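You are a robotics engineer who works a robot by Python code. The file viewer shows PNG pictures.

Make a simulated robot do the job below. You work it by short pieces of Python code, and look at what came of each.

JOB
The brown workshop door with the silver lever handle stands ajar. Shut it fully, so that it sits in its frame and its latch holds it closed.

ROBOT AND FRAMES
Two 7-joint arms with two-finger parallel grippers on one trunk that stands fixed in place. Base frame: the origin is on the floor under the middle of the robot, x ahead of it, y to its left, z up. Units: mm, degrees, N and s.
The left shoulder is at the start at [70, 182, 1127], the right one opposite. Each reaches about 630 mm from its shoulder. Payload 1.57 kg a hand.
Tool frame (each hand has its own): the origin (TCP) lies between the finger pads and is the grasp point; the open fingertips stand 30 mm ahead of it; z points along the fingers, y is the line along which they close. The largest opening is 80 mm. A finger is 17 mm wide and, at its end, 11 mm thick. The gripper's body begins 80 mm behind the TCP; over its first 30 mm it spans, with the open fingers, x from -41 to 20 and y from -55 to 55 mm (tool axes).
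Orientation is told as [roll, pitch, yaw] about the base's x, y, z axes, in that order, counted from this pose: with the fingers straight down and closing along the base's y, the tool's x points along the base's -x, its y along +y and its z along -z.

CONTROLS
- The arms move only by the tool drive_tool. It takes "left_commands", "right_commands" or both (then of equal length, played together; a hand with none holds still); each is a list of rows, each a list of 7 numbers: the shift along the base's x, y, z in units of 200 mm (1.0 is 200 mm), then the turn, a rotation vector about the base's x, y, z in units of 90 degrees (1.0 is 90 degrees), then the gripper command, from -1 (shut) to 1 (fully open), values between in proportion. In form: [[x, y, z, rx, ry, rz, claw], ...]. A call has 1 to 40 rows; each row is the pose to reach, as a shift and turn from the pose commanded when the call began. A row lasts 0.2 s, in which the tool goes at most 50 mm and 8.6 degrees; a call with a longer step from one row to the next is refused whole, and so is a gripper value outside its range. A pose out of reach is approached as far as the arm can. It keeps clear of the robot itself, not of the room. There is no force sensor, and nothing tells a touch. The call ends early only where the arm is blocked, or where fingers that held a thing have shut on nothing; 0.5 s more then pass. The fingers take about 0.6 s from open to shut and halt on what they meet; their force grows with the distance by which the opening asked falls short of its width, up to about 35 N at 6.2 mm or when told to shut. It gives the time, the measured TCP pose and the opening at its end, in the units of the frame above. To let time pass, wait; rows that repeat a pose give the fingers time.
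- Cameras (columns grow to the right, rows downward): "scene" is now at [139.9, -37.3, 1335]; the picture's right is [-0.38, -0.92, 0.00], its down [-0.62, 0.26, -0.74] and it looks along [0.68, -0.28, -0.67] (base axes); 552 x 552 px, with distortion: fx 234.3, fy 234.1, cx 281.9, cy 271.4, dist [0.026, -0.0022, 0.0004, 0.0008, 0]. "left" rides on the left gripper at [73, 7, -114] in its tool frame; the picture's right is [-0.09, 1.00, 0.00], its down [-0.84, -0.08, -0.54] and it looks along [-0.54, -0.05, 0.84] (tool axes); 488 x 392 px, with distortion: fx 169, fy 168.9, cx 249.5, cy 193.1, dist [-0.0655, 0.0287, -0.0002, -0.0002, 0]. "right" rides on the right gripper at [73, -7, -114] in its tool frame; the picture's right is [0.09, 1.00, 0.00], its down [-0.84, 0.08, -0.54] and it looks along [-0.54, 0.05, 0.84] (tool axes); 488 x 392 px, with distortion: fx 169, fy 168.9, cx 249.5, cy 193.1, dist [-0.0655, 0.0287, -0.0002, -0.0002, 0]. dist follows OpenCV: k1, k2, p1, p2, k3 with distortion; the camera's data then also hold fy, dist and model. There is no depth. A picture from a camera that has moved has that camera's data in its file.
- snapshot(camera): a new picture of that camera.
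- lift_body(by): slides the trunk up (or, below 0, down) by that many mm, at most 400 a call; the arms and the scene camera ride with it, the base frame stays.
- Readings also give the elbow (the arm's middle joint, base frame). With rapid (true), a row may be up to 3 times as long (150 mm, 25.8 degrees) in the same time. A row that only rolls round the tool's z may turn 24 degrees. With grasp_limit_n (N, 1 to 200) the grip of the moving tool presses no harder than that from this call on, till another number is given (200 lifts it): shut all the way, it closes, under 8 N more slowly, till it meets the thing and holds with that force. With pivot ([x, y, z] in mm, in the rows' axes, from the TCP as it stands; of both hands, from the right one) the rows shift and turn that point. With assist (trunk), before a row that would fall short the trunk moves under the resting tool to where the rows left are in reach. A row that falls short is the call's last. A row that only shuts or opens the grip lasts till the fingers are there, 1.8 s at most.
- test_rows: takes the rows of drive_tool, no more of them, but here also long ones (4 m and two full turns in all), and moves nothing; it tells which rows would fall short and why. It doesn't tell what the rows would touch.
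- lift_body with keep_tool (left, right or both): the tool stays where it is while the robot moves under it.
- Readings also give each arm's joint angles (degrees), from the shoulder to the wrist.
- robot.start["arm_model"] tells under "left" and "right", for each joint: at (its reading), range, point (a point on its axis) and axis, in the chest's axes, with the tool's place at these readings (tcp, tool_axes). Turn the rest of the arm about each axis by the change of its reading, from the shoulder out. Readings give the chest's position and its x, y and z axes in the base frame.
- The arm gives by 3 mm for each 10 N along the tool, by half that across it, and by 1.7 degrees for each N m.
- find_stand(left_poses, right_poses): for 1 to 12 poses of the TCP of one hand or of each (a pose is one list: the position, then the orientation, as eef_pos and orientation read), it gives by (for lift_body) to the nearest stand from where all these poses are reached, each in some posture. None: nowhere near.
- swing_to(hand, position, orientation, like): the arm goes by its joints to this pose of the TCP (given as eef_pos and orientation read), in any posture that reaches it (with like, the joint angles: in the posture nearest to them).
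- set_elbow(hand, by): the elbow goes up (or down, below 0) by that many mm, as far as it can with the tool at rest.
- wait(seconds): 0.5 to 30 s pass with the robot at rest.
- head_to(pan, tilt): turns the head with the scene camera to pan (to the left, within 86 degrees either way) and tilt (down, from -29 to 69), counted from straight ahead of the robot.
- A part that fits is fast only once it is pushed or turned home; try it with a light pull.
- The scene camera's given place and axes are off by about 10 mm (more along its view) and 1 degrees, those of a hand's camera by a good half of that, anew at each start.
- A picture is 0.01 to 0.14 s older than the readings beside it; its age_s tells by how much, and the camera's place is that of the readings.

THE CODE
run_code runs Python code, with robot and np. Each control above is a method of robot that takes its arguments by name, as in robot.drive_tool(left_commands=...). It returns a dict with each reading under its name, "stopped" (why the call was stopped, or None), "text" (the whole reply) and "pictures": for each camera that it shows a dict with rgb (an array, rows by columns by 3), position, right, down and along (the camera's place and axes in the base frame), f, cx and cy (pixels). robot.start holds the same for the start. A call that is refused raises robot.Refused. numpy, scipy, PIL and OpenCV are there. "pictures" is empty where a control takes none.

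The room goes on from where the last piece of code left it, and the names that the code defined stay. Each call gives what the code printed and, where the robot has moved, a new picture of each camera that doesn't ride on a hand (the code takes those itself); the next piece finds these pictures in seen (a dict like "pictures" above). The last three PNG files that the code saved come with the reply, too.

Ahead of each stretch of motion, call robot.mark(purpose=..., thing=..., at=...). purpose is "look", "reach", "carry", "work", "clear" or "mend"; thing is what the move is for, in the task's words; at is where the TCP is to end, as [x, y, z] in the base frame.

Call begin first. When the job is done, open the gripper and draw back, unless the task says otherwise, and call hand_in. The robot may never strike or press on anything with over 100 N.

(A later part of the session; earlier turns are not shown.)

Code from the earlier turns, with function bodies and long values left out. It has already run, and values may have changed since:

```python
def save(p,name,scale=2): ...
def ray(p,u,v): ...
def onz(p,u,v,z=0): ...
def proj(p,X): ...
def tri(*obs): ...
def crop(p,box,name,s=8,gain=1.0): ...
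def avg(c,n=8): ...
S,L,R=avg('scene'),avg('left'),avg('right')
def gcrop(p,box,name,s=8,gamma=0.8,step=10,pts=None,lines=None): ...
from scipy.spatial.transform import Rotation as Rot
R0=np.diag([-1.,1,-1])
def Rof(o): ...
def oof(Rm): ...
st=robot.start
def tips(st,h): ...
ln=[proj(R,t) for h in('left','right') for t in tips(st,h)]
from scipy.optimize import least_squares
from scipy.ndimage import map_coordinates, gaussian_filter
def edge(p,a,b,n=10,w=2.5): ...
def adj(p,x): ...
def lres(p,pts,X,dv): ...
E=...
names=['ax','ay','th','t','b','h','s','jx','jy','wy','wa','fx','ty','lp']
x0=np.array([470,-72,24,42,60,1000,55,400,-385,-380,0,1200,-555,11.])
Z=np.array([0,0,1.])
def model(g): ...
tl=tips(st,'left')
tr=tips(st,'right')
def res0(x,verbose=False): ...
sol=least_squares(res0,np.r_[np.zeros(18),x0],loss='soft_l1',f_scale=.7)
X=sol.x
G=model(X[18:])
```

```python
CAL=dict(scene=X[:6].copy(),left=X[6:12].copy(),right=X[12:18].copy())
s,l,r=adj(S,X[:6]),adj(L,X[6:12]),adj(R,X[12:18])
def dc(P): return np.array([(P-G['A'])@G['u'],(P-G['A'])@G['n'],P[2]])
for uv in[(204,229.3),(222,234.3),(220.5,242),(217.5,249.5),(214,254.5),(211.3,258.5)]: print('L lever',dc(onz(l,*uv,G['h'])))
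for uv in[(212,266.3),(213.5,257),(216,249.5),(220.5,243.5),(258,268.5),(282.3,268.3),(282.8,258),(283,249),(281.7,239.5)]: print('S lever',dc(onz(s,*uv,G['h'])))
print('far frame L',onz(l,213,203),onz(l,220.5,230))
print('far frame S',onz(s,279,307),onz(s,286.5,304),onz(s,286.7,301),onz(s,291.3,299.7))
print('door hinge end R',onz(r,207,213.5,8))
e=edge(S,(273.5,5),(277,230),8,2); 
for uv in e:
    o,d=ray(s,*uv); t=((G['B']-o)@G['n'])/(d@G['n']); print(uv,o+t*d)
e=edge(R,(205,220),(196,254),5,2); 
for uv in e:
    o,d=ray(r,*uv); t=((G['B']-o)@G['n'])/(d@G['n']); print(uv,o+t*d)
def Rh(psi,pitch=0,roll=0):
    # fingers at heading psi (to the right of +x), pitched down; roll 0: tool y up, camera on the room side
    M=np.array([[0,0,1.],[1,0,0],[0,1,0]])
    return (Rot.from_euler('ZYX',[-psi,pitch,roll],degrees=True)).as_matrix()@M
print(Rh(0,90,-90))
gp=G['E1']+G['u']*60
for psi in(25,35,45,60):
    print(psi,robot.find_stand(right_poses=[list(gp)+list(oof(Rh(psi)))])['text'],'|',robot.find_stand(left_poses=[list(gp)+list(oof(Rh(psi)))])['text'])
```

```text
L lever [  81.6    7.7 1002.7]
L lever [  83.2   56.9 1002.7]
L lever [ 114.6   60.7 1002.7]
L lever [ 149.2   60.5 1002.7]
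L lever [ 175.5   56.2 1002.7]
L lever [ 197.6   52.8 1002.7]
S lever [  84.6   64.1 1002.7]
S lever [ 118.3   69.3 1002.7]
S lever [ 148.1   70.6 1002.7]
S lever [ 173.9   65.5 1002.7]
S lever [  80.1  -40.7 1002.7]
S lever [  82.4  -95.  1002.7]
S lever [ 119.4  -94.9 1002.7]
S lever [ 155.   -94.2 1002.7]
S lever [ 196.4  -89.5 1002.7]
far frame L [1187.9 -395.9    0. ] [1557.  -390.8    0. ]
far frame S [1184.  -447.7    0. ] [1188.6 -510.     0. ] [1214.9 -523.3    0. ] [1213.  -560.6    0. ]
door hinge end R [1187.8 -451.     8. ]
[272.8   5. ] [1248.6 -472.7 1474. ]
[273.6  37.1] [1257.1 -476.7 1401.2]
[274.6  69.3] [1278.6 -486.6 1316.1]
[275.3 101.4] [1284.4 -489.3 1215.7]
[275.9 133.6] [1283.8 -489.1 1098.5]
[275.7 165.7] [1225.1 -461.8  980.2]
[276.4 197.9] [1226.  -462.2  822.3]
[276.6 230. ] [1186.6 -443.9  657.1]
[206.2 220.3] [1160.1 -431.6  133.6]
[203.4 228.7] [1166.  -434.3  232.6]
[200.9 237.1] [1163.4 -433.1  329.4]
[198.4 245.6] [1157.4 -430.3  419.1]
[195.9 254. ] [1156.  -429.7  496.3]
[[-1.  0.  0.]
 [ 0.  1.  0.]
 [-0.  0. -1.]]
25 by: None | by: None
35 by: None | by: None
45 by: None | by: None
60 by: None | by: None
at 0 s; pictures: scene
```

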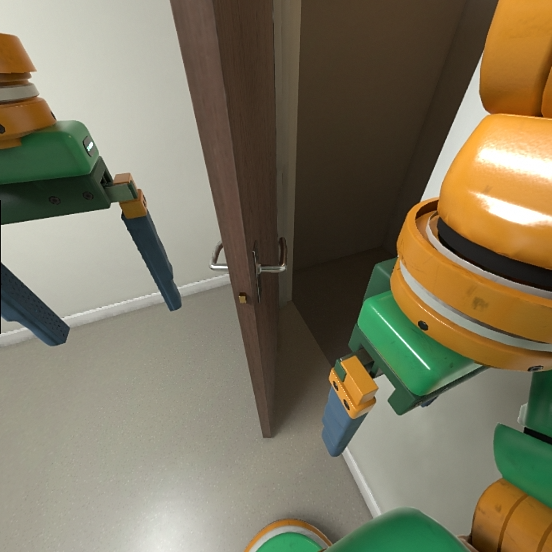

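```python
AM=st['arm_model'];CH=np.array(st['chest position']);CA=np.array(st['chest axes']).T
def fk(q,h='right'):
    m=AM[h];Rm=np.eye(3);t=np.zeros(3);pts=[];ax=[]
    for i in range(7):
        p=np.array(m['point'][i]);a=np.array(m['axis'][i]);a/=np.linalg.norm(a)
        pts.append(Rm@p+t);ax.append(Rm@a)
        Ri=Rot.from_rotvec(a*np.radians(q[i]-m['at'][i])).as_matrix()
        t=t+Rm@(p-Ri@p);Rm=Rm@Ri
    T=Rm@np.array(m['tcp'])+t;RT=Rm@np.array(m['tool_axes']).T
    return CA@T+CH,CA@RT,np.array(pts)@CA.T+CH,np.array(ax)@CA.T
def ik(q,p,Rm,h='right'):
    lo,hi=np.array(AM[h]['range']).T;q0=np.clip(q,lo+.01,hi-.01)
    def f(x):
        T,RT,_,_=fk(x,h);return np.r_[T-p,Rot.from_matrix(RT@Rm.T).as_rotvec()*300,(x-q0)*.03]
    so=least_squares(f,q0,bounds=(lo,hi));return so.x,np.linalg.norm(so.fun[:6])
def rows(p0,R0_,poses,grips):
    if np.isscalar(grips):grips=[grips]*len(poses)
    return [list(map(float,np.r_[(p-p0)/200,Rot.from_matrix(Rm@R0_.T).as_rotvec(degrees=True)/90,g])) for (p,Rm),g in zip(poses,grips)]
p0=np.array(st['right_eef_pos']);Rs=Rof(st['right_orientation']);q0=np.array(st['right_joint angles'])
A,u,n=G['A'],G['u'],G['n']
H=np.array([1183,-400.5,0]);W=np.linalg.norm(H-A);print(W,np.degrees(np.arctan2(A[1]-H[1],H[0]-A[0])))
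Re=Rh(38,8,0)
rv=Rot.from_matrix(Re@Rs.T).as_rotvec();print(np.degrees(np.linalg.norm(rv)))
tipE=A+u*38+n*28+Z*1003
wE=tipE-Re[:,2]*240;w0=p0-Rs[:,2]*210;print(w0,wE)
def bez(Pn,t):
    Pn=[np.array(a,float) for a in Pn]
    while len(Pn)>1:Pn=[a*(1-t)+b*t for a,b in zip(Pn,Pn[1:])]
    return Pn[0]
def handpts(p,Rm,gap=80):
    loc=[(x,s*(gap/2+y),z) for x in(-9,9) for s in(-1,1) for y in(0,13) for z in np.linspace(-80,30,8)]
    loc+=[(x,y,z) for x in(-41,20) for y in(-55,0,55) for z in(-80,-110)]
    loc+=[(x,y,z) for x in(-45,45) for y in(-55,0,55) for z in(-115,-150)]
    loc+=[(x,y,z) for x in(60,95) for y in(-30,30) for z in(-100,-150)]
    loc+=[(48*np.cos(a),48*np.sin(a),z) for a in np.arange(8)*np.pi/4 for z in(-180,-210,-250)]
    return p+np.array(loc)@Rm.T
from scipy.spatial.distance import cdist
LH=handpts(np.array(st['left_eef_pos']),Rof(st['left_orientation']))
def doordist(Pn,A=A,u=u,n=n):
    a=(Pn-A)@u;b=(Pn-A)@n
    return np.hypot(np.maximum(-a-np.where(b<-5,11,0),0),np.maximum(np.maximum(b,-38-b),0)).min()
def check(poses,q):
    for i,(p,Rm) in enumerate(poses):
        q,e=ik(q,p,Rm);_,_,pt,_=fk(q);hp=handpts(p,Rm)
        fa=np.linspace(pt[3],pt[5],6)
        print(i,p,'wrist',p-210*Rm[:,2],'elb',pt[3],'q',q.round(),'e %.1f dL %.0f dLfa %.0f door %.0f'%(e,cdist(hp,LH).min(),cdist(fa,LH).min()-50,doordist(hp)))
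    return q
N=20
poses=[]
for i in range(1,N+1):
    t=i/N; tr_=min(1,t*1.1)
    Rm=Rot.from_rotvec(rv*tr_).as_matrix()@Rs
    w=bez([w0,(250,-170,1200),(250,-100,1030),(230,90,1030),wE],t)
    poses.append((w+210*Rm[:,2],Rm))
check(poses,q0)
print(robot.test_rows(right_commands=rows(p0,Rs,poses,1))['text'])
```

```text
777.762489394871 24.932410414494406
141.43199949941834
[ 179.5 -141.6 1358.1] [ 336.7   83.1 1036.4]
0 [ 210.7 -138.  1117.3] wrist [ 192.6 -145.8 1326.4] elb [ 193.2 -327.8 1237. ] q [129.  47. -67. 124. -41. 109. -82.] e 0.0 dL 100 dLfa 113 door 201
1 [ 240.5 -133.3 1088.6] wrist [ 203.7 -147.  1294.8] elb [ 196.3 -335.8 1221.3] q [124.  50. -70. 131. -52. 103. -79.] e 0.0 dL 95 dLfa 109 door 176
2 [ 268.7 -127.6 1062.2] wrist [ 213.  -145.2 1263.9] elb [ 200.9 -339.7 1207.7] q [119.  51. -74. 136. -64.  97. -74.] e 0.0 dL 89 dLfa 111 door 152
3 [ 295.1 -121.  1038.6] wrist [ 220.7 -140.6 1234. ] elb [ 208.  -339.3 1195.7] q [115.  51. -79. 139. -77.  92. -68.] e 0.0 dL 89 dLfa 114 door 123
4 [ 319.6 -113.7 1018. ] wrist [ 227.1 -133.1 1205.6] elb [ 218.1 -334.6 1184.2] q [110.  50. -83. 141. -91.  89. -59.] e 0.0 dL 85 dLfa 105 door 96
5 [ 342.1 -105.9 1000.6] wrist [ 232.3 -123.  1178.8] elb [ 230.4 -325.7 1172.5] q [ 105.   47.  -88.  142. -105.   88.  -50.] e 0.0 dL 84 dLfa 93 door 73
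6 [362.5 -97.7 986.5] wrist [ 236.5 -110.4 1154. ] elb [ 243.7 -313.  1160.3] q [ 101.   42.  -92.  141. -118.   89.  -40.] e 0.0 dL 78 dLfa 82 door 52
7 [380.7 -89.3 975.6] wrist [ 240.   -95.7 1131.4] elb [ 256.2 -297.2 1147.8] q [  97.   37.  -95.  139. -129.   92.  -31.] e 0.0 dL 74 dLfa 74 door 35
8 [396.7 -81.  968. ] wrist [ 243.1  -79.2 1111.2] elb [ 267.1 -279.1 1135.7] q [  93.   32.  -98.  135. -138.   95.  -23.] e 0.0 dL 72 dLfa 70 door 23
9 [410.5 -72.8 963.4] wrist [ 246.   -61.2 1093.4] elb [ 275.7 -259.4 1124.4] q [  90.   26. -101.  131. -146.  100.  -16.] e 0.0 dL 71 dLfa 69 door 22
10 [422.3 -65.2 961.7] wrist [ 249.1  -42.1 1078.1] elb [ 281.8 -239.  1114.2] q [  88.   21. -102.  125. -151.  104.   -9.] e 0.0 dL 74 dLfa 71 door 16
11 [432.2 -58.2 962.7] wrist [ 252.5  -22.4 1065.3] elb [ 285.5 -218.6 1105.2] q [  85.   15. -103.  119. -156.  108.   -4.] e 0.0 dL 80 dLfa 76 door 15
12 [440.4 -52.3 966. ] wrist [ 256.7   -2.7 1055. ] elb [ 287.  -198.7 1097.5] q [  83.   10. -104.  113. -159.  112.    1.] e 0.0 dL 86 dLfa 76 door 15
13 [447.1 -47.7 971.4] wrist [ 262.    16.5 1047. ] elb [ 286.6 -179.9 1091.4] q [  82.    5. -104.  106. -162.  115.    6.] e 0.0 dL 88 dLfa 77 door 10
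14 [452.7 -44.7 978.3] wrist [ 268.7   34.6 1041.3] elb [ 287.2 -154.9 1111.1] q [  88.   -2. -110.   99. -155.  115.   18.] e 0.0 dL 88 dLfa 66 door 9
15 [457.5 -43.8 986.4] wrist [ 277.2   50.9 1037.5] elb [ 283.9 -132.9 1122.9] q [  91.   -8. -115.   92. -148.  115.   27.] e 0.0 dL 89 dLfa 54 door 11
16 [462.  -45.5 995.1] wrist [ 287.9   64.7 1035.5] elb [ 278.9 -115.  1129.1] q [  93.  -13. -118.   84. -143.  115.   33.] e 0.0 dL 90 dLfa 44 door 6
17 [ 466.7  -50.1 1004. ] wrist [ 301.    75.3 1034.8] elb [ 273.9 -101.1 1131.3] q [  94.  -17. -121.   76. -140.  115.   38.] e 0.0 dL 90 dLfa 39 door 0
18 [ 481.1  -46.4 1006.1] wrist [ 317.2   81.6 1035.3] elb [ 270.6  -93.2 1127. ] q [  93.  -19. -122.   68. -141.  111.   35.] e 0.0 dL 87 dLfa 38 door 8
19 [ 500.6  -45.  1007.2] wrist [ 336.7   83.1 1036.4] elb [ 267.8  -87.3 1122.2] q [  92.  -21. -123.   59. -141.  106.   32.] e 0.0 dL 82 dLfa 38 door 18
every row is in reach
at 0 s; pictures: scene
```

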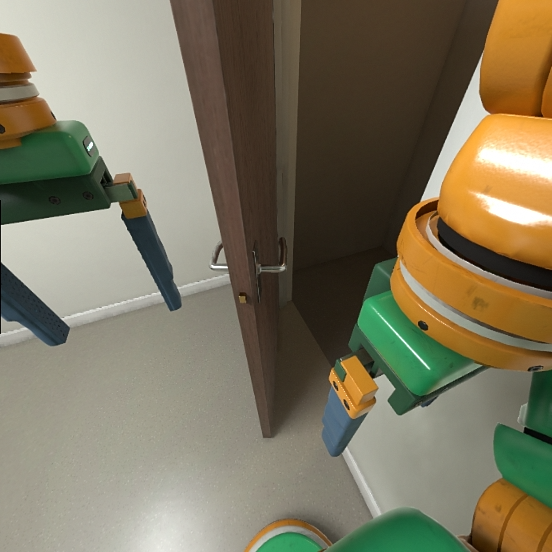

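```python
SH=fk(q0)[2][1]
def elb_ymin(w):
    d=np.linalg.norm(w-SH);e=(w-SH)/d;a=(219.5**2-203**2+d*d)/(2*d);rr=np.sqrt(max(219.5**2-a*a,0))
    return (SH+a*e)[1]-rr*np.sqrt(1-e[1]**2)
eE=np.array([35,8,0.]);Re=Rh(*eE)
tipE=A+u*38+n*32+Z*1003;wE=tipE-Re[:,2]*240
N=22
def mk(x):
    Wp=[w0]+list(x[:9].reshape(3,3))+[wE]
    rvE=Rot.from_matrix(Re@Rs.T).as_rotvec(degrees=True)
    Rp=[np.zeros(3)]+list(x[9:18].reshape(3,3))+[rvE]
    out=[]
    for i in range(0,N+1):
        t=i/N;Rm=Rot.from_rotvec(bez(Rp,t),degrees=True).as_matrix()@Rs;out.append((bez(Wp,t)+210*Rm[:,2],Rm))
    return out
def cost(x):
    ps=mk(x);o=[]
    for (pa,Ra),(p,Rm) in zip(ps,ps[1:]):
        w=p-210*Rm[:,2];hp=handpts(p,Rm)
        o+=list((p-pa)*.1)+list((w-pa+210*Ra[:,2])*.1)+list(Rot.from_matrix(Rm@Ra.T).as_rotvec(degrees=True)*1.0)
        d=(w-SH)/np.linalg.norm(w-SH)
        o+=[max(0,24-doordist(hp)),max(0,65-cdist(hp,LH).min()),max(0,-324-elb_ymin(w)),max(0,np.degrees(np.arccos(d@Rm[:,2]))-76)*(w[2]<1120)]
    return np.array(o)
rvE=Rot.from_matrix(Re@Rs.T).as_rotvec(degrees=True)
so=least_squares(cost,np.r_[(320,-160,1300),(290,-100,1050),(250,70,1040),rvE*.25,rvE*.5,rvE*.75],max_nfev=60,diff_step=1e-3)
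path1=mk(so.x)[1:]
qE=check(path1,q0)
print([round(np.degrees(Rot.from_matrix(b[1]@a[1].T).magnitude()),1) for a,b in zip(mk(so.x),path1)])
print(robot.test_rows(right_commands=rows(p0,Rs,path1,1))['text'])
def door(th):
    t=np.radians(th);u=np.array([np.cos(t),-np.sin(t),0]);n=np.array([np.sin(t),np.cos(t),0]);return H-W*u,u,n
def dpt(th,a,b,z):
    A_,u_,n_=door(th);return A_+a*u_+b*n_+z*Z
push=[]
for f in np.linspace(0,1,8):
    th=24.93+(5-24.93)*f;Rm=Rh(35+15*f,8*(1-f),0)
    push.append((dpt(th,38,8,1003)-30*Rm[:,2],Rm))
Rg=Rh(50);push+=[(dpt(5,60,70,1003),Rg),(dpt(5,144,62,1003),Rg)]
def pressed(th,phi,rel=45,a=62,b=62):
    A_,u_,n_=door(th);c=dpt(th,82.5,b,1003);Q=Rot.from_rotvec(n_*np.radians(phi)).as_matrix()
    return c+Q@(u_*a),Q@Rh(th+rel)
push+=[pressed(5,20),pressed(5,40),pressed(0,40),pressed(0,20),pressed(0,0)]
check(push,qE)
print(robot.test_rows(right_commands=rows(p0,Rs,path1+push,1))['text'])
```

```text
0 [ 196.9 -128.6 1137.2] wrist [ 182.7 -135.5 1346.6] elb [ 192.7 -315.  1252.7] q [133.  42. -66. 120. -36. 111. -80.] e 0.0 dL 90 dLfa 108 door 215
1 [ 214.1 -118.3 1123.9] wrist [ 185.  -130.9 1331.5] elb [ 195.2 -315.9 1249.2] q [131.  43. -68. 123. -42. 106. -77.] e 0.0 dL 86 dLfa 105 door 202
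2 [ 231.2 -109.9 1109.1] wrist [ 186.8 -127.  1313.6] elb [ 197.7 -317.5 1244.8] q [130.  43. -70. 127. -49. 101. -72.] e 0.0 dL 84 dLfa 99 door 188
3 [ 248.2 -103.1 1093.4] wrist [ 188.3 -123.4 1293.7] elb [ 200.9 -318.5 1239.9] q [128.  44. -72. 132. -56.  97. -66.] e 0.0 dL 75 dLfa 95 door 176
4 [ 264.9  -97.3 1077.5] wrist [ 189.7 -119.5 1272.3] elb [ 205.3 -318.2 1235. ] q [127.  44. -75. 136. -64.  93. -60.] e 0.0 dL 70 dLfa 94 door 159
5 [ 281.5  -92.1 1062.1] wrist [ 191.2 -114.9 1250.3] elb [ 211.6 -315.6 1230. ] q [124.  43. -79. 140. -74.  90. -52.] e 0.0 dL 67 dLfa 95 door 140
6 [ 297.8  -87.3 1047.4] wrist [ 193.2 -109.2 1228.1] elb [ 220.1 -310.2 1224.7] q [122.  41. -83. 143. -84.  88. -43.] e 0.0 dL 66 dLfa 99 door 122
7 [ 314.   -82.4 1033.9] wrist [ 195.6 -102.2 1206.3] elb [ 231.6 -300.  1219. ] q [119.  38. -87. 144. -94.  88. -35.] e 3.7 dL 68 dLfa 101 door 105
8 [ 329.8  -77.4 1021.9] wrist [ 198.7  -93.8 1185.1] elb [ 243.9 -287.7 1211.1] q [ 116.   34.  -91.  144. -104.   89.  -26.] e 5.4 dL 66 dLfa 91 door 89
9 [ 345.5  -72.  1011.6] wrist [ 202.7  -83.8 1165.1] elb [ 255.1 -275.1 1201.1] q [ 112.   31.  -96.  144. -114.   92.  -17.] e 3.0 dL 67 dLfa 85 door 73
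10 [ 360.9  -66.3 1003.1] wrist [ 207.5  -72.2 1146.4] elb [ 264.9 -261.6 1191.1] q [ 109.   27. -100.  143. -123.   95.  -10.] e 0.0 dL 70 dLfa 81 door 62
11 [376.  -60.2 996.4] wrist [ 213.4  -59.2 1129.2] elb [ 273.3 -245.8 1181.5] q [ 106.   22. -103.  139. -130.   98.   -3.] e 0.0 dL 68 dLfa 74 door 57
12 [390.9 -53.8 991.7] wrist [ 220.3  -44.8 1113.7] elb [ 279.9 -229.7 1172.1] q [ 104.   18. -106.  134. -136.  101.    2.] e 0.0 dL 65 dLfa 70 door 46
13 [405.5 -47.5 988.9] wrist [ 228.3  -29.4 1100. ] elb [ 284.5 -213.7 1163.3] q [ 101.   14. -107.  129. -140.  103.    6.] e 0.0 dL 65 dLfa 64 door 39
14 [419.8 -41.3 987.7] wrist [ 237.5  -13.2 1088. ] elb [ 287.4 -198.  1155.1] q [  99.   10. -109.  123. -143.  105.   10.] e 0.0 dL 65 dLfa 58 door 33
15 [433.7 -35.6 988.2] wrist [ 247.8    3.4 1077.6] elb [ 288.7 -182.6 1147.5] q [  97.    6. -110.  116. -146.  107.   13.] e 0.0 dL 66 dLfa 55 door 32
16 [447.1 -31.  990. ] wrist [ 259.2   19.8 1068.8] elb [ 288.8 -167.7 1140.5] q [  95.    2. -110.  108. -148.  108.   16.] e 0.0 dL 68 dLfa 50 door 29
17 [459.9 -27.9 992.9] wrist [ 271.7   35.5 1061.1] elb [ 287.6 -153.2 1133.9] q [  94.   -2. -111.  100. -150.  109.   18.] e 0.0 dL 70 dLfa 46 door 24
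18 [472.  -26.8 996.5] wrist [ 285.2   49.8 1054.5] elb [ 285.3 -139.4 1127.6] q [  92.   -6. -111.   92. -151.  110.   21.] e 0.0 dL 74 dLfa 46 door 24
19 [ 483.1  -28.4 1000.5] wrist [ 299.7   62.  1048.5] elb [ 282.3 -126.5 1121.4] q [  91.   -9. -112.   83. -153.  110.   22.] e 0.0 dL 79 dLfa 45 door 27
20 [ 492.9  -33.4 1004.2] wrist [ 315.    71.2 1042.6] elb [ 278.5 -114.7 1114.9] q [  89.  -13. -112.   74. -154.  110.   24.] e 0.0 dL 79 dLfa 45 door 28
21 [ 501.3  -42.6 1007.2] wrist [ 331.    76.7 1036.4] elb [ 274.3 -104.5 1107.8] q [  87.  -15. -113.   65. -156.  109.   26.] e 0.0 dL 83 dLfa 48 door 22
[np.float64(6.3), np.float64(6.3), np.float64(6.4), np.float64(6.4), np.float64(6.4), np.float64(6.4), np.float64(6.4), np.float64(6.4), np.float64(6.4), np.float64(6.3), np.float64(6.3), np.float64(6.3), np.float64(6.3), np.float64(6.2), np.float64(6.2), np.float64(6.2), np.float64(6.2), np.float64(6.2), np.float64(6.3), np.float64(6.3), np.float64(6.4), np.float64(6.6)]
right hand would fall short: row 8, 9, 10 (row 8: joint 4 at its end (1 is at the shoulder); short by 11.0 mm and 3.0 degrees; another posture of the arm reaches the last pose; with assist the robot looks for a place from which the rows are in reach)
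0 [ 491.2  -64.4 1007.2] wrist [ 320.9   54.9 1036.4] elb [ 282.5 -129.  1113. ] q [  88.   -9. -113.   77. -156.  114.   29.] e 0.0 dL 86 dLfa 53 door 0
1 [ 476.8  -97.  1006.6] wrist [ 310.6   28.9 1031.7] elb [ 285.3 -141.  1139.5] q [  96.   -6. -123.   88. -143.  115.   42.] e 0.0 dL 95 dLfa 52 door 0
2 [ 464.1 -130.3 1006. ] wrist [ 302.3    2.  1026.9] elb [ 285.3 -151.8 1158.1] q [ 102.   -4. -131.   96. -136.  115.   52.] e 0.0 dL 98 dLfa 58 door 5
3 [ 453.1 -164.3 1005.4] wrist [ 296.2  -25.8 1022.1] elb [ 284.9 -164.8 1169.4] q [ 105.   -1. -136.  104. -132.  115.   59.] e 0.0 dL 105 dLfa 69 door 37
4 [ 444.  -198.9 1004.8] wrist [ 292.1  -54.4 1017.4] elb [ 284.3 -180.6 1175.9] q [ 107.    3. -141.  110. -132.  115.   64.] e 0.0 dL 119 dLfa 86 door 29
5 [ 436.6 -233.9 1004.2] wrist [ 290.1  -83.7 1012.6] elb [ 282.9 -199.6 1178.8] q [ 108.    8. -146.  114. -133.  115.   68.] e 0.0 dL 130 dLfa 106 door 17
6 [ 431.1 -269.3 1003.6] wrist [ 290.3 -113.7 1007.8] elb [ 278.6 -230.9 1176.3] q [ 108.   16. -147.  115. -139.  115.   65.] e 8.2 dL 143 dLfa 130 door 34
7 [ 427.5 -305.1 1003. ] wrist [ 292.5 -144.2 1003. ] elb [ 268.5 -268.2 1166.7] q [ 106.   26. -147.  115. -149.  115.   60.] e 12.8 dL 160 dLfa 159 door 55
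8 [ 474.1 -268.2 1003. ] wrist [ 339.1 -107.3 1003. ] elb [ 282.7 -230.4 1154.1] q [ 102.   16. -142.   99. -146.  112.   55.] e 0.0 dL 139 dLfa 133 door 5
9 [ 557.1 -283.5 1003. ] wrist [ 422.1 -122.6 1003. ] elb [ 288.1 -208.3 1129. ] q [  95.   10. -142.   65. -147.   90.   42.] e 0.0 dL 158 dLfa 140 door 0
10 [ 553.8 -283.2  981.8] wrist [ 427.8 -123.1 1032.6] elb [ 286.4 -215.9 1144.7] q [  99.   13. -139.   67. -136.   83.   22.] e 0.0 dL 146 dLfa 132 door 0
11 [ 543.1 -282.3  963.1] wrist [ 442.7 -124.4 1058.6] elb [ 286.  -216.3 1148.8] q [ 100.   13. -134.   62. -123.   80.   -2.] e 0.0 dL 150 dLfa 126 door 0
12 [ 535.2 -338.5  963.1] wrist [ 421.5 -190.  1058.6] elb [ 268.1 -270.1 1164.3] q [ 105.   27. -138.   76. -131.   73.   -0.] e 0.0 dL 186 dLfa 174 door 26
13 [ 546.  -338.5  981.8] wrist [ 406.5 -190.  1032.6] elb [ 267.6 -275.  1153.6] q [ 102.   29. -139.   80. -149.   78.   23.] e 0.0 dL 184 dLfa 183 door 28
14 [ 549.7 -338.5 1003. ] wrist [ 401.2 -190.  1003. ] elb [ 270.9 -271.1 1135.6] q [  97.   28. -140.   78. -163.   86.   43.] e 0.0 dL 196 dLfa 193 door 32
right hand would fall short: row 8, 9, 10, 29, 30 (row 8: joint 4 at its end (1 is at the shoulder); short by 11.0 mm and 3.0 degrees; another posture of the arm reaches the last pose; with assist the robot looks for a place from which the rows are in reach)
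at 0 s; pictures: scene
```

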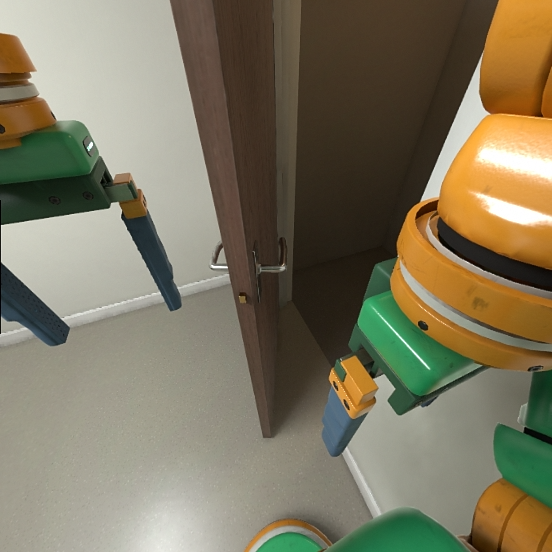

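```python
eE=np.array([33,14,0.]);Re=Rh(*eE)
ZP=985
tipE=A+u*38+n*32+Z*ZP;wE=tipE-Re[:,2]*240
N=20
def cost(x):
    ps=mk(x);o=[]
    for (pa,Ra),(p,Rm) in zip(ps,ps[1:]):
        w=p-210*Rm[:,2];hp=handpts(p,Rm,65)
        o+=list((p-pa)*.1)+list((w-pa+210*Ra[:,2])*.1)+list(Rot.from_matrix(Rm@Ra.T).as_rotvec(degrees=True)*1.0)
        dd=np.linalg.norm(w-SH);d=(w-SH)/dd
        o+=[max(0,22-doordist(hp)),max(0,62-cdist(hp,LH).min()),max(0,-328-elb_ymin(w))*.5,max(0,np.degrees(np.arccos(d@Rm[:,2]))-72)*(w[2]<1120),max(0,196-dd)]
    return np.array(o)
rvE=Rot.from_matrix(Re@Rs.T).as_rotvec(degrees=True)
so=least_squares(cost,np.r_[(280,-160,1300),(260,-100,1050),(250,70,1040),rvE*.25,rvE*.5,rvE*.75],max_nfev=80,diff_step=1e-3)
path1=mk(so.x)[1:]
qE=check(path1,q0)
print([float(round(np.degrees(Rot.from_matrix(b[1]@a[1].T).magnitude()),1)) for a,b in zip(mk(so.x),path1)])
print([int(elb_ymin(p-210*Rm[:,2])) for p,Rm in mk(so.x)])
push=[]
for f in np.linspace(0,1,8):
    th=24.93+(5.5-24.93)*f;Rm=Rh(35+3*f,14+2*f,0)
    push.append((dpt(th,38,8,ZP+10*f)-30*Rm[:,2],Rm))
def pressed(th,phi,rel=42,a=62,b=62,beta=15):
    A_,u_,n_=door(th);c=dpt(th,82.5,b,1003);Q=Rot.from_rotvec(n_*np.radians(phi)).as_matrix()
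    return c+Q@(u_*a),Q@Rot.from_rotvec(u_*np.radians(beta)).as_matrix()@Rh(th+rel)
Rg=pressed(5,0)[1];push+=[(dpt(5,70,85,1008),Rg)]
push+=[pressed(5,0),pressed(5,20),pressed(5,40),pressed(0,40),pressed(0,20),pressed(0,0)]
check(push,qE)
print(robot.test_rows(right_commands=rows(p0,Rs,path1+push,1))['text'])
```

```text
0 [ 207.1 -128.9 1130.8] wrist [ 194.5 -134.8 1340.4] elb [ 197.5 -315.1 1247.7] q [130.  43. -67. 119. -39. 111. -82.] e 0.0 dL 86 dLfa 103 door 203
1 [ 233.5 -119.8 1111.7] wrist [ 207.1 -130.5 1319.8] elb [ 203.7 -316.5 1239.1] q [127.  43. -70. 123. -47. 106. -79.] e 0.0 dL 82 dLfa 92 door 181
2 [ 258.3 -113.1 1091.6] wrist [ 217.6 -127.6 1297.1] elb [ 208.9 -318.7 1229.7] q [124.  44. -73. 126. -56. 101. -76.] e 0.0 dL 72 dLfa 86 door 159
3 [ 281.5 -108.  1071.5] wrist [ 225.9 -125.3 1273.2] elb [ 213.8 -320.6 1219.9] q [121.  45. -77. 129. -65.  96. -71.] e 0.0 dL 69 dLfa 85 door 139
4 [ 303.1 -103.7 1052. ] wrist [ 232.4 -122.7 1248.8] elb [ 219.  -321.3 1210.1] q [118.  45. -80. 132. -75.  92. -66.] e 0.0 dL 68 dLfa 89 door 120
5 [ 322.9  -99.8 1033.8] wrist [ 237.2 -119.1 1224.5] elb [ 225.  -320.1 1200.3] q [114.  45. -84. 135. -86.  89. -59.] e 0.0 dL 62 dLfa 87 door 98
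6 [ 341.   -95.6 1017.3] wrist [ 240.6 -114.  1200.9] elb [ 232.4 -316.4 1190.5] q [111.  43. -88. 136. -96.  87. -51.] e 0.0 dL 64 dLfa 81 door 78
7 [ 357.4  -90.9 1003. ] wrist [ 242.9 -107.1 1178.3] elb [ 241.  -309.9 1180.5] q [ 107.   41.  -91.  137. -107.   87.  -42.] e 0.0 dL 62 dLfa 74 door 60
8 [372.3 -85.4 991.1] wrist [ 244.3  -98.  1157.2] elb [ 250.4 -300.4 1170.2] q [ 104.   38.  -94.  137. -117.   88.  -34.] e 0.0 dL 64 dLfa 67 door 45
9 [385.6 -79.1 981.8] wrist [ 245.4  -86.8 1137.9] elb [ 260.  -287.9 1159.8] q [ 100.   34.  -97.  136. -126.   90.  -25.] e 0.0 dL 62 dLfa 62 door 35
10 [397.7 -72.1 975. ] wrist [ 246.3  -73.4 1120.5] elb [ 269.  -272.8 1149.6] q [  97.   30.  -99.  134. -134.   93.  -17.] e 0.0 dL 62 dLfa 60 door 32
11 [408.8 -64.4 970.8] wrist [ 247.6  -58.  1105.2] elb [ 276.7 -255.7 1139.9] q [  95.   25. -101.  130. -140.   97.  -10.] e 0.0 dL 62 dLfa 59 door 27
12 [419.1 -56.5 969. ] wrist [ 249.6  -40.9 1092. ] elb [ 282.7 -237.2 1130.9] q [  92.   20. -102.  126. -145.  100.   -4.] e 0.0 dL 63 dLfa 60 door 23
13 [428.9 -48.7 969.3] wrist [ 252.9  -22.7 1080.8] elb [ 286.7 -218.3 1122.8] q [  90.   15. -103.  121. -149.  104.    1.] e 0.0 dL 66 dLfa 63 door 24
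14 [438.7 -41.6 971.4] wrist [ 258.    -3.9 1071.5] elb [ 288.7 -199.5 1115.8] q [  88.   10. -104.  114. -152.  107.    6.] e 0.0 dL 70 dLfa 62 door 23
15 [448.7 -35.9 974.9] wrist [ 265.4   14.7 1064. ] elb [ 288.9 -181.5 1109.9] q [  87.    5. -104.  107. -155.  110.   10.] e 0.0 dL 74 dLfa 61 door 27
16 [459.5 -32.4 979.4] wrist [ 275.7   32.2 1057.8] elb [ 287.7 -164.7 1105.1] q [  85.    1. -104.  100. -157.  111.   13.] e 0.0 dL 80 dLfa 59 door 23
17 [471.6 -31.8 984.2] wrist [ 289.6   47.6 1052.6] elb [ 285.5 -149.3 1101.1] q [  84.   -3. -104.   91. -159.  112.   16.] e 0.0 dL 80 dLfa 57 door 22
18 [485.3 -35.2 988.7] wrist [ 307.6   59.7 1047.8] elb [ 282.4 -135.3 1097.5] q [  83.   -7. -104.   81. -161.  111.   19.] e 0.0 dL 74 dLfa 56 door 24
19 [501.3 -43.8 992.3] wrist [ 330.4   67.2 1043.1] elb [ 278.4 -122.2 1093.8] q [  82.  -10. -104.   70. -162.  109.   21.] e 0.0 dL 73 dLfa 57 door 21
[6.2, 6.3, 6.4, 6.5, 6.6, 6.6, 6.7, 6.8, 6.8, 6.9, 6.9, 6.9, 6.9, 7.0, 7.0, 7.0, 7.1, 7.1, 7.2, 7.2]
[-324, -322, -322, -322, -323, -322, -320, -316, -310, -300, -289, -275, -259, -241, -223, -205, -187, -170, -154, -140, -126]
0 [491.7 -64.7 992.3] wrist [ 324.8   52.1 1043.1] elb [ 282.8 -139.6 1094.2] q [  82.   -6. -104.   77. -162.  114.   23.] e 0.0 dL 75 dLfa 60 door 0
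1 [477.2 -97.3 993.8] wrist [ 311.4   20.7 1045.7] elb [ 288.9 -165.4 1123.2] q [  91.    1. -113.   91. -150.  115.   34.] e 0.0 dL 80 dLfa 56 door 0
2 [ 464.3 -130.5  995.4] wrist [ 299.5  -11.4 1048.2] elb [ 288.9 -189.9 1144. ] q [  97.    7. -119.  103. -144.  115.   42.] e 0.0 dL 78 dLfa 63 door 6
3 [ 453.  -164.3  997. ] wrist [ 289.4  -44.2 1050.8] elb [ 285.  -217.6 1155.9] q [ 101.   14. -122.  113. -144.  115.   46.] e 0.0 dL 84 dLfa 76 door 39
4 [ 443.4 -198.6  998.6] wrist [ 280.9  -77.4 1053.4] elb [ 276.6 -248.3 1162.6] q [ 103.   22. -126.  121. -146.  115.   47.] e 0.0 dL 89 dLfa 92 door 34
5 [ 435.4 -233.4 1000.1] wrist [ 274.1 -111.2 1056. ] elb [ 262.9 -279.1 1169.2] q [ 106.   31. -130.  127. -150.  112.   47.] e 0.0 dL 104 dLfa 111 door 29
6 [ 429.2 -268.5 1001.7] wrist [ 269.  -145.2 1058.6] elb [ 243.  -309.4 1174.8] q [ 110.   40. -135.  132. -155.  109.   45.] e 0.0 dL 126 dLfa 134 door 51
7 [ 424.7 -303.9 1003.3] wrist [ 265.6 -179.6 1061.2] elb [ 216.7 -338.2 1177.8] q [ 115.   49. -142.  134. -160.  103.   42.] e 0.0 dL 153 dLfa 160 door 80
8 [ 485.3 -254.1 1008. ] wrist [ 341.7 -105.3 1044.4] elb [ 273.2 -261.6 1154.1] q [ 101.   26. -127.  104. -151.  108.   52.] e 0.0 dL 98 dLfa 110 door 0
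9 [ 557.6 -283.5 1003. ] wrist [ 413.9 -134.7 1039.4] elb [ 279.2 -248.2 1140.1] q [  97.   22. -128.   76. -153.   87.   43.] e 0.0 dL 141 dLfa 143 door 0
10 [ 553.8 -283.2  981.8] wrist [ 432.  -136.3 1069.3] elb [ 279.6 -245.4 1147. ] q [  99.   22. -123.   70. -137.   82.   21.] e 0.0 dL 149 dLfa 135 door 0
11 [ 543.1 -282.3  963.1] wrist [ 459.1 -138.7 1091.3] elb [ 284.3 -228.3 1142.1] q [  97.   17. -118.   55. -122.   82.   -6.] e 0.0 dL 149 dLfa 134 door 0
12 [ 535.2 -338.5  963.1] wrist [ 439.1 -202.8 1091.3] elb [ 263.3 -284.1 1151.5] q [ 100.   33. -120.   69. -127.   75.   -8.] e 0.0 dL 183 dLfa 181 door 32
13 [ 546.  -338.5  981.8] wrist [ 411.8 -202.8 1069.3] elb [ 252.7 -303.1 1145.3] q [  99.   38. -121.   82. -148.   76.   16.] e 0.0 dL 180 dLfa 182 door 34
14 [ 549.7 -338.5 1003. ] wrist [ 393.7 -202.8 1039.4] elb [ 252.2 -304.2 1143.4] q [  99.   38. -129.   87. -164.   80.   42.] e 0.0 dL 182 dLfa 192 door 36
every row is in reach
at 0 s; pictures: scene
```

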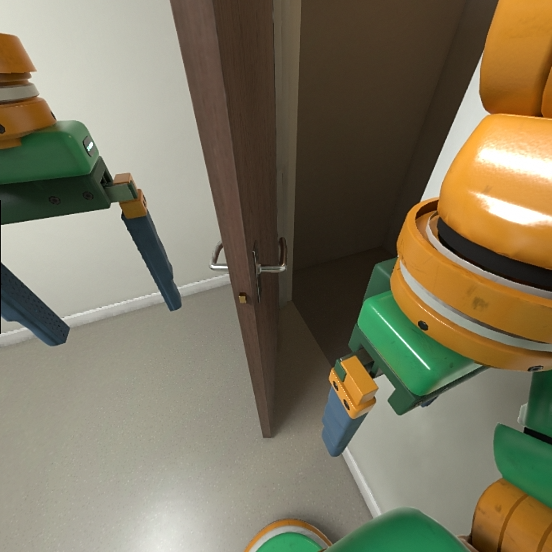

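```python
def show(r):
    for k in('stopped','time','right_eef_pos','right_orientation','right_finger_gap','right_joint angles','right_elbow','left_eef_pos','chest position'):print(k,r.get(k))
robot.mark(purpose='reach',thing='brown workshop door',at=[float(v) for v in path1[-1][0]])
gr=list(np.linspace(1,.6,6))+[.6]*(len(path1)-6)
r1=robot.drive_tool(right_commands=rows(p0,Rs,path1,gr));print(r1['text'])
cmd=path1[-1]
S1,L1,R1=[adj(avg(c,4),CAL[c]) for c in('scene','left','right')]
save(R1,'r.png');save(L1,'l.png')
print(cmd[0],oof(cmd[1]))
```

```text
time: 4.7
left_eef_pos: [325.9, 44.2, 1202.4]
left_orientation: [-0.3, -0.1, 0.2]
left_finger_gap: 80.4
left_joint angles: [148.6, -0.4, -116.5, 45.1, -31.0, 115.4, -134.7]
left_elbow: [193.5, 161.6, 1309.5]
right_eef_pos: [501.5, -41.9, 992.4]
right_orientation: [76.1, 0.2, -123.2]
right_finger_gap: 63.9
right_joint angles: [95.6, -16.1, -122.1, 69.8, -137.8, 102.1, 34.6]
right_elbow: [274.5, -104.8, 1135.1]
right joints allow a turn about the tool's z of: [150.0, -210.0]
trunk travel left (down, up): [-765.0, 175.0]
chest position: [2.9, 0.8, 1127.0]
chest axes: [[1.0, 0.0, -0.0026], [0.0, 1.0, -0.0003], [0.0026, 0.0003, 1.0]]
head pan, tilt: [-22.6, 42.3]
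[501.3 -43.8 992.3] [  76.    0. -123.]
at 5 s; pictures: scene, r.png, l.png
```

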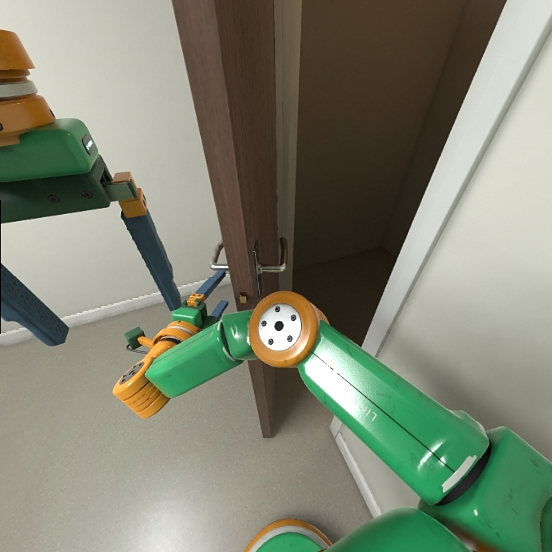

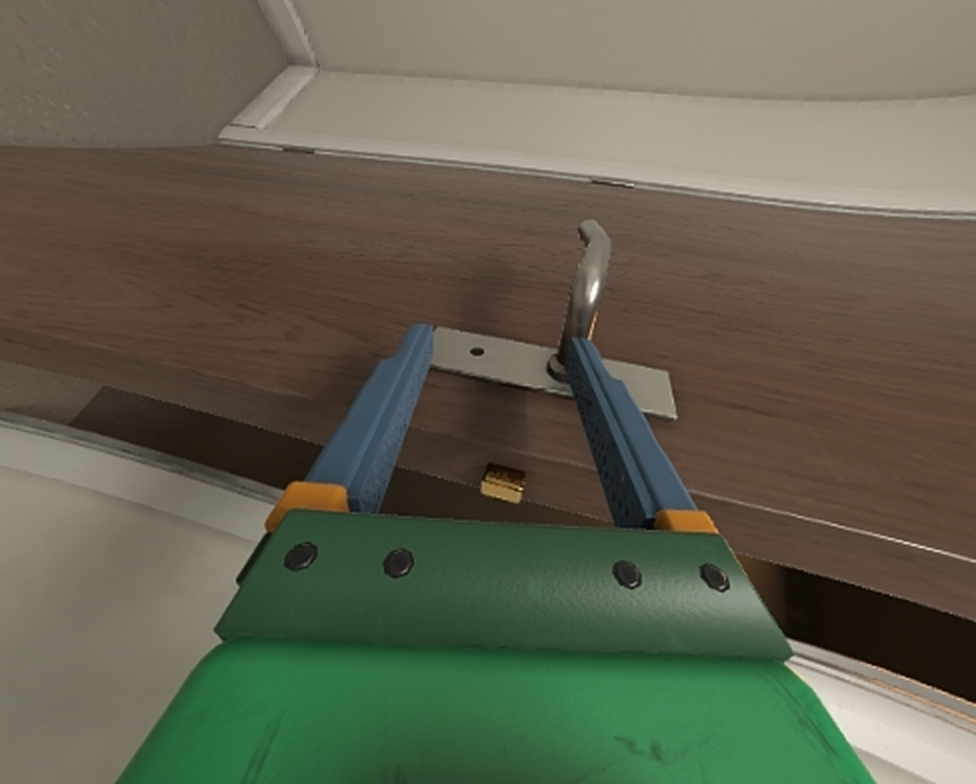

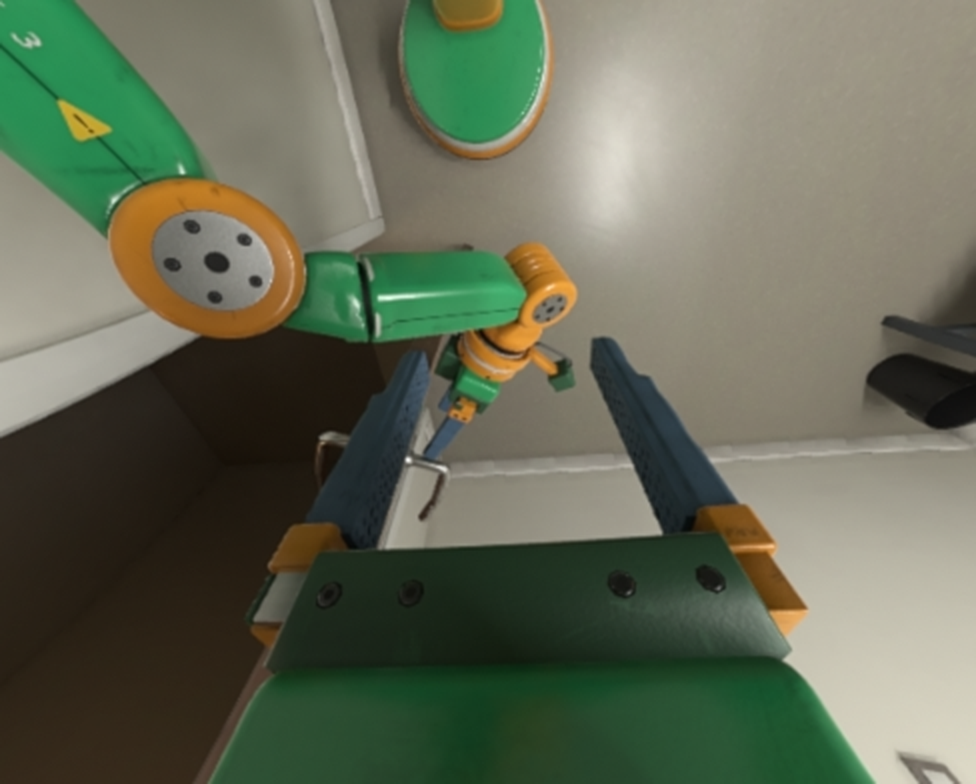

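```python
def onb(p,u_,v_,b=0,th=24.93):
    A_,uu,nn=door(th);o,d=ray(p,u_,v_);t=((A_+b*nn-o)@nn)/(d@nn);Q=o+t*d;return np.array([(Q-A_)@uu,b,Q[2]])
ln=[proj(R1,[dpt(24.93,0,0,z) for z in range(700,1250,20)]),proj(R1,[dpt(24.93,0,-38,z) for z in range(700,1250,20)]),proj(R1,[H+Z*z for z in range(0,1700,50)]),proj(R1,[dpt(24.93,a,b,1003) for a,b in[(82,0),(82,61),(150,64),(197,53)]])]
gcrop(R1,(190,70,360,270),'a.png',6,lines=ln)
gcrop(R1,(0,0,488,392),'b.png',2,lines=ln,step=50)
for nme,uv in dict(spindle=(281,184.5),pl1=(335,186),pl2=(338.5,208),pl3=(218,163.5),key=(238.5,176)).items():print(nme,onb(R1,*uv,4))
print('tip',tri((R1,294.5,114.5),(l,211.3,258.5)))
print('elbow',tri((R1,295.5,143),(l,222,234.3),(s,212,266.3)))
print('latch',tri((R1,251,245.5),(r,260.6,256.2),(s,242,299)))
```

```text
spindle [  69.6    4.  1017.1]
pl1 [  89.1    4.  1082.1]
pl2 [  49.4    4.  1080.8]
pl3 [ 87.8   4.  930. ]
key [ 69.3   4.  964.6]
tip (array([ 663.9, -100.8, 1015.5]), [2.0, 2.0])
elbow (array([ 560.8,  -49.3, 1020.2]), [2.7, 1.8, 0.9])
latch (array([463.3, -85.9, 999.6]), [1.9, 1.2, 0.8])
at 5 s; pictures: a.png, b.png
```

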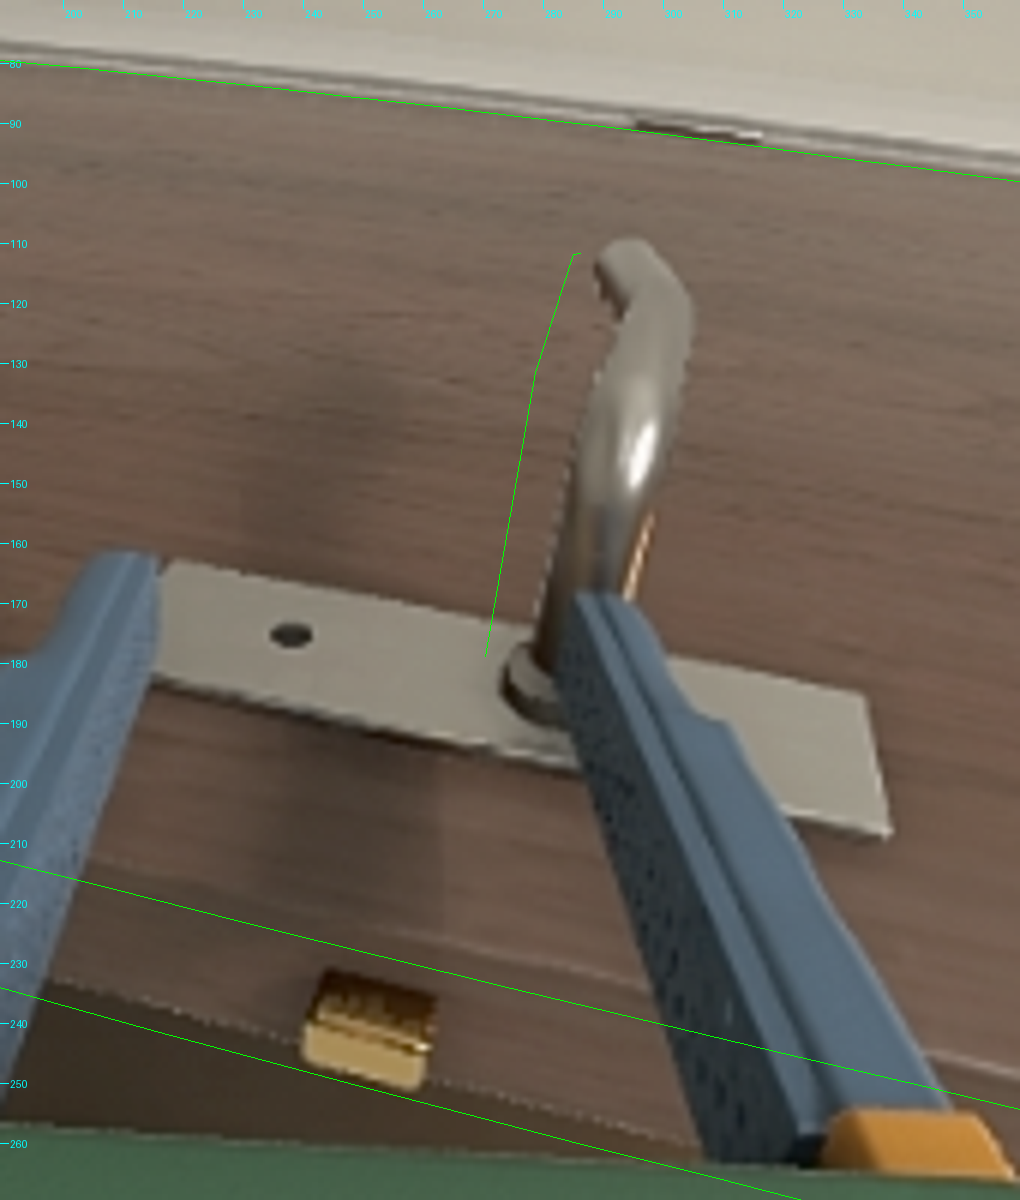

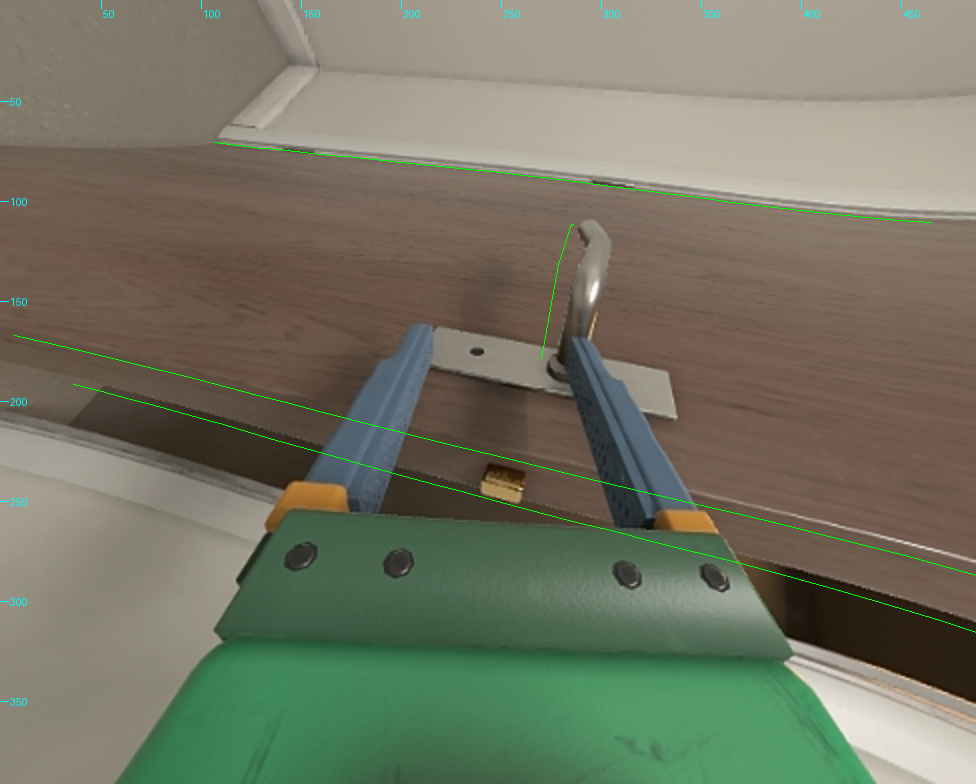

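```python
R1r=avg('right',4);S1r=avg('scene',4)
E['R1A']=np.array([(233.5,223.6),(256,228.3),(350,246.3),(358,247.9),(480,279.3)])
E['R1B']=np.vstack([edge(R1r,(60,194.5),(150,220),6),edge(R1r,(200,233),(236,242),4),edge(R1r,(265,249),(300,258.5),4)])
E['R1H']=edge(R1r,(165,77),(285,89.5),6,1.5)
E['S1J']=np.vstack([edge(S1r,(503,5),(365,338),10),edge(S1r,(333.5,415),(330.5,424),2)])
def res1(x,verbose=False):
    s,l,r=adj(S,x[:6]),adj(L,x[6:12]),adj(R,x[12:18]);r1=adj(R1r,x[12:18]+x[33:39]);s1=adj(S1r,x[:6]);g=model(x[18:32]);o={}
    g['La'][2]=x[32];Hh=g['A']+g['u']*x[39]
    pt=lambda p,X,uv,w=1:(proj(p,X)[0]-uv)*w
    o['prior']=np.r_[x[:3]/[10,10,15],x[3:6]/1,x[6:9]/4,x[9:12]/.6,x[12:15]/4,x[15:18]/.6,(g['lp']-11)/2,x[33:36]/1,x[36:39]/.25]*.6
    for k,p,X in[('SA',s,g['A']),('SB',s,g['B']),('RA',r,g['A']),('RB',r,g['B']),('LA',l,g['A']),('LJ',l,g['J']),('RJ',r,g['J']),('RJ2',r,g['J']),('SJ',s,g['J']),('R1A',r1,g['A']),('R1B',r1,g['B']),('R1H',r1,Hh)]:
        o[k]=lres(p,E[k],X,Z)*.7
    o['S1J']=lres(s1,E['S1J'],g['J'],Z)*.2
    o['Rbot']=lres(r,E['Rbot'],g['B']+Z*8,g['u'])*.5
    o['Lsk']=lres(l,E['Lsk'],[0,g['wy'],0],g['w'])*.5;o['Ssk']=lres(s,E['Ssk'],[0,g['wy'],0],g['w'])*.5
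    F=np.array([g['fx'],g['ty'],0])
    o['Sfar']=lres(s,E['Sfar'],F,Z)*.5;o['Sth']=lres(s,E['Sth'],F,g['w'])*.2;o['Lth']=lres(l,E['Lth'],F,g['w'])*.2
    o['F']=np.r_[pt(s,F,(291.3,299.7),.5),pt(r,F,(196.3,214),.5)]
    o['Hb']=np.r_[pt(r1,Hh+8*Z,(109,71),.5),(Hh[0]-x[39]-g['jx']-4)/3]
    o['Ab']=np.r_[pt(s,g['A']+8*Z,(262.6,437.3)),pt(l,g['A']+8*Z,(236.2,123)),pt(r,g['A']+8*Z,(254.7,144.5))]
    o['Bb']=np.r_[pt(s,g['B']+8*Z,(270.6,437.3)),pt(l,g['B']+8*Z,(231,121.3)),pt(r,g['B']+8*Z,(250,142.3))]
    o['Jb']=np.r_[pt(l,g['J'],(192.5,115.5)),pt(r,g['J'],(212.5,128.8))]
    o['E1']=np.r_[pt(s,g['E1'],(212,266.3)),pt(l,g['E1'],(222,234.3)),pt(r1,g['E1'],(295.3,143),.4),pt(r1,g['E1']-g['n']*(g['s']-6),(282.5,184),.6)]
    o['E2']=np.r_[pt(s,g['E2'],(282.3,268.3)),pt(l,g['E2'],(162,218.5))]
    o['La']=np.r_[pt(s,g['La'],(242,299)),pt(r,g['La'],(260.6,256.2)),pt(r1,g['La'],(250.3,245.3))]
    o['tipS']=np.r_[pt(s,tl[1][0],(69.5,327.3),.7),pt(s,tl[1][1],(65,342),.7),pt(s,tl[0][1],(169.7,310.7),.7),pt(s,tr[1][2],(331,458),.3),pt(s,tr[1][3],(320.5,435),.3)]
    o['tipR']=np.r_[pt(r,tr[0][1],(207,161.5),.7),pt(r,tr[1][1],(293,169),.7),pt(r,tr[1][0],(289.5,185),.5),pt(r,tl[1][0],(410.5,313),.4)]
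    o['tipL']=np.r_[pt(l,tl[0][1],(212.7,175.5),.4),pt(l,tl[1][1],(295.5,169),.4)]
    if verbose:
        for k,v in o.items():print(k,v)
    return np.concatenate(list(o.values()))
sol=least_squares(res1,np.r_[X,1000,np.zeros(6),778],loss='soft_l1',f_scale=.7)
X1=sol.x;res1(X1,True);print(X1[:18].reshape(3,6),X1[32:]);G=model(X1[18:32]);print({k:np.round(v,1).tolist() for k,v in G.items()})
CAL=dict(scene=X1[:6].copy(),left=X1[6:12].copy(),right=X1[12:18]+X1[33:39])
W=X1[39];H=G['A']+G['u']*W;print(H,W)
s,l,r,R1=adj(S,X1[:6]),adj(L,X1[6:12]),adj(R,X1[12:18]),adj(R1r,CAL['right'])
print('tip',dc(tri((R1,294.3,114.3),(l,211.3,257.5))[0]))
print('mid',dc(tri((R1,298.5,124),(l,217.5,249.5),(s,216,249.5))[0]))
for nme,uv in dict(spindle=(282.5,184),pl1=(335,186),pl2=(338.5,208),pl3=(218,163.5),key=(238.5,176)).items():print(nme,onb(R1,*uv,4,G['th']))
for t in tips(r1,'right'):print([dc(a) for a in t[:4]])
```

```text
prior [ 0.  -0.9 -0.1  0.4 -0.1  0.2 -0.5 -0.8 -0.9 -0.3  0.1  0.1 -0.2  0.3
 -0.1 -0.1  0.3 -0.2 -0.3 -0.2  0.2 -0.1 -0.6 -0.1  0.2]
SA [-0.  -0.1 -0.1 -0.1 -0.1 -0.1 -0.1 -0.1 -0.2 -0.1 -0.1  0.  -0.2 -0.1
 -0.2 -0.1]
SB [-0.1 -0.2 -0.1 -0.1 -0.1  0.   0.  -0.1  0.   0.1  0.   0.  -0.1 -0.
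 -0.  -0.1]
RA [ 0.   0.1 -0.   0.  -0.   0.1]
RB [0.2 0.1 0.3 0.3 0.1 0.3]
LA [ 0.  -0.1  0.   0.   0.1  0.1]
LJ [ 0.1 -0.  -0.1  0.  -0.2 -0.1 -0.2 -0.2 -0.1 -0.2 -0.2 -0.2]
RJ [-0. -0. -0. -0. -0. -0.]
RJ2 [-0.   0.   0.   0.   0.   0.   0.1  0.1]
SJ [0.1 0.1 0.1 0.1 0.2 0.2]
R1A [ 2.6  2.  -0.6 -0.8 -0.1]
R1B [-0.1 -0.2 -0.1 -0.2 -0.1 -0.2  0.  -0.1 -0.   0.   0.1  0.  -0.1  0.1]
R1H [ 0.   0.1 -0.  -0.2 -0.1 -0.1]
S1J [0. 0. 0. 0. 0. 0. 0. 0. 0. 0. 0. 0.]
Rbot [-0.   0.  -0.  -0.  -0.1 -0.2 -0.2 -0.2]
Lsk [-0.1 -0.1 -0.1 -0.  -0.1 -0.  -0.   0. ]
Ssk [0.  0.  0.1 0.1 0.1 0.1]
Sfar [-0.1 -0.1 -0.1 -0.  -0.1 -0.   0.   0.1  0.  -0. ]
Sth [0.  0.  0.  0.  0.  0.1]
Lth [0.1 0.1 0.1 0.1 0.1 0.1]
F [-0.  -0.   0.1  0.2]
Hb [ 0.2 -0.1  0.3]
Ab [ 0.2 -0.3  0.2  0.1 -0.2 -0.1]
Bb [ 0.1  0.1  0.5 -0.1  0.2 -0.5]
Jb [-0.7  0.3 -0.6  0.3]
E1 [-0.1  0.2  0.8  0.2 -0.8 -0.1  0.6 -0. ]
E2 [-0.5 -0.1  0.2  0.1]
La [-0.2  0.   0.2  0.3 -0.1  0. ]
tipS [ 0.1 -0.5 -0.1  0.3 -0.9  0.4  0.2  0.3  0.  -0.2]
tipR [ 0.4 -0.1 -0.2 -0.1 -0.4 -0.3 -0.3  0.4]
tipL [-0.4  0.  -0.3 -0.1]
[[  0.5 -14.3  -1.6   0.7  -0.1   0.4]
 [ -3.3  -5.1  -5.9  -0.3   0.1   0.1]
 [ -1.5   1.8  -0.5  -0.1   0.3  -0.2]] [999.8  -0.4   0.3  -0.2  -0.2  -0.    0.1 780.9]
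{'ax': 480.4, 'ay': -72.8, 'th': 25.4, 't': 38.0, 'b': 63.1, 'h': 1019.2, 's': 56.5, 'jx': 400.4, 'jy': -391.0, 'wy': -384.0, 'wa': -0.2, 'fx': 1220.0, 'ty': -559.0, 'lp': 10.1, 'u': [0.9, -0.4, 0.0], 'n': [0.4, 0.9, 0.0], 'A': [480.4, -72.8, 0.0], 'B': [464.2, -107.1, 0.0], 'E1': [561.7, -48.8, 1019.2], 'E2': [497.0, -185.2, 1019.2], 'La': [463.2, -85.7, 1019.2], 'J': [400.4, -391.0, 0.0], 'w': [1.0, -0.0, 0.0]}
[1186.1 -407.2    0. ] 780.8564296598998
tip [ 174.8   52.6 1014.9]
mid [ 118.7   58.8 1023.5]
spindle [  65.4    4.  1018.3]
pl1 [  83.1    4.  1080.9]
pl2 [  43.8    4.  1079.5]
pl3 [ 82.1   4.  930.6]
key [ 63.6   4.  964.8]
[array([ 25.9,  25.7, 954.1]), array([ 28.2,  42.6, 954.2]), array([ 25.6,  43. , 943.5]), array([ 23.3,  26.1, 943.5])]
[array([  41.1,   23.4, 1016.2]), array([  43.4,   40.3, 1016.2]), array([  46. ,   39.9, 1026.9]), array([  43.7,   23. , 1026.9])]
at 5 s; pictures: none, as the robot has not moved
```

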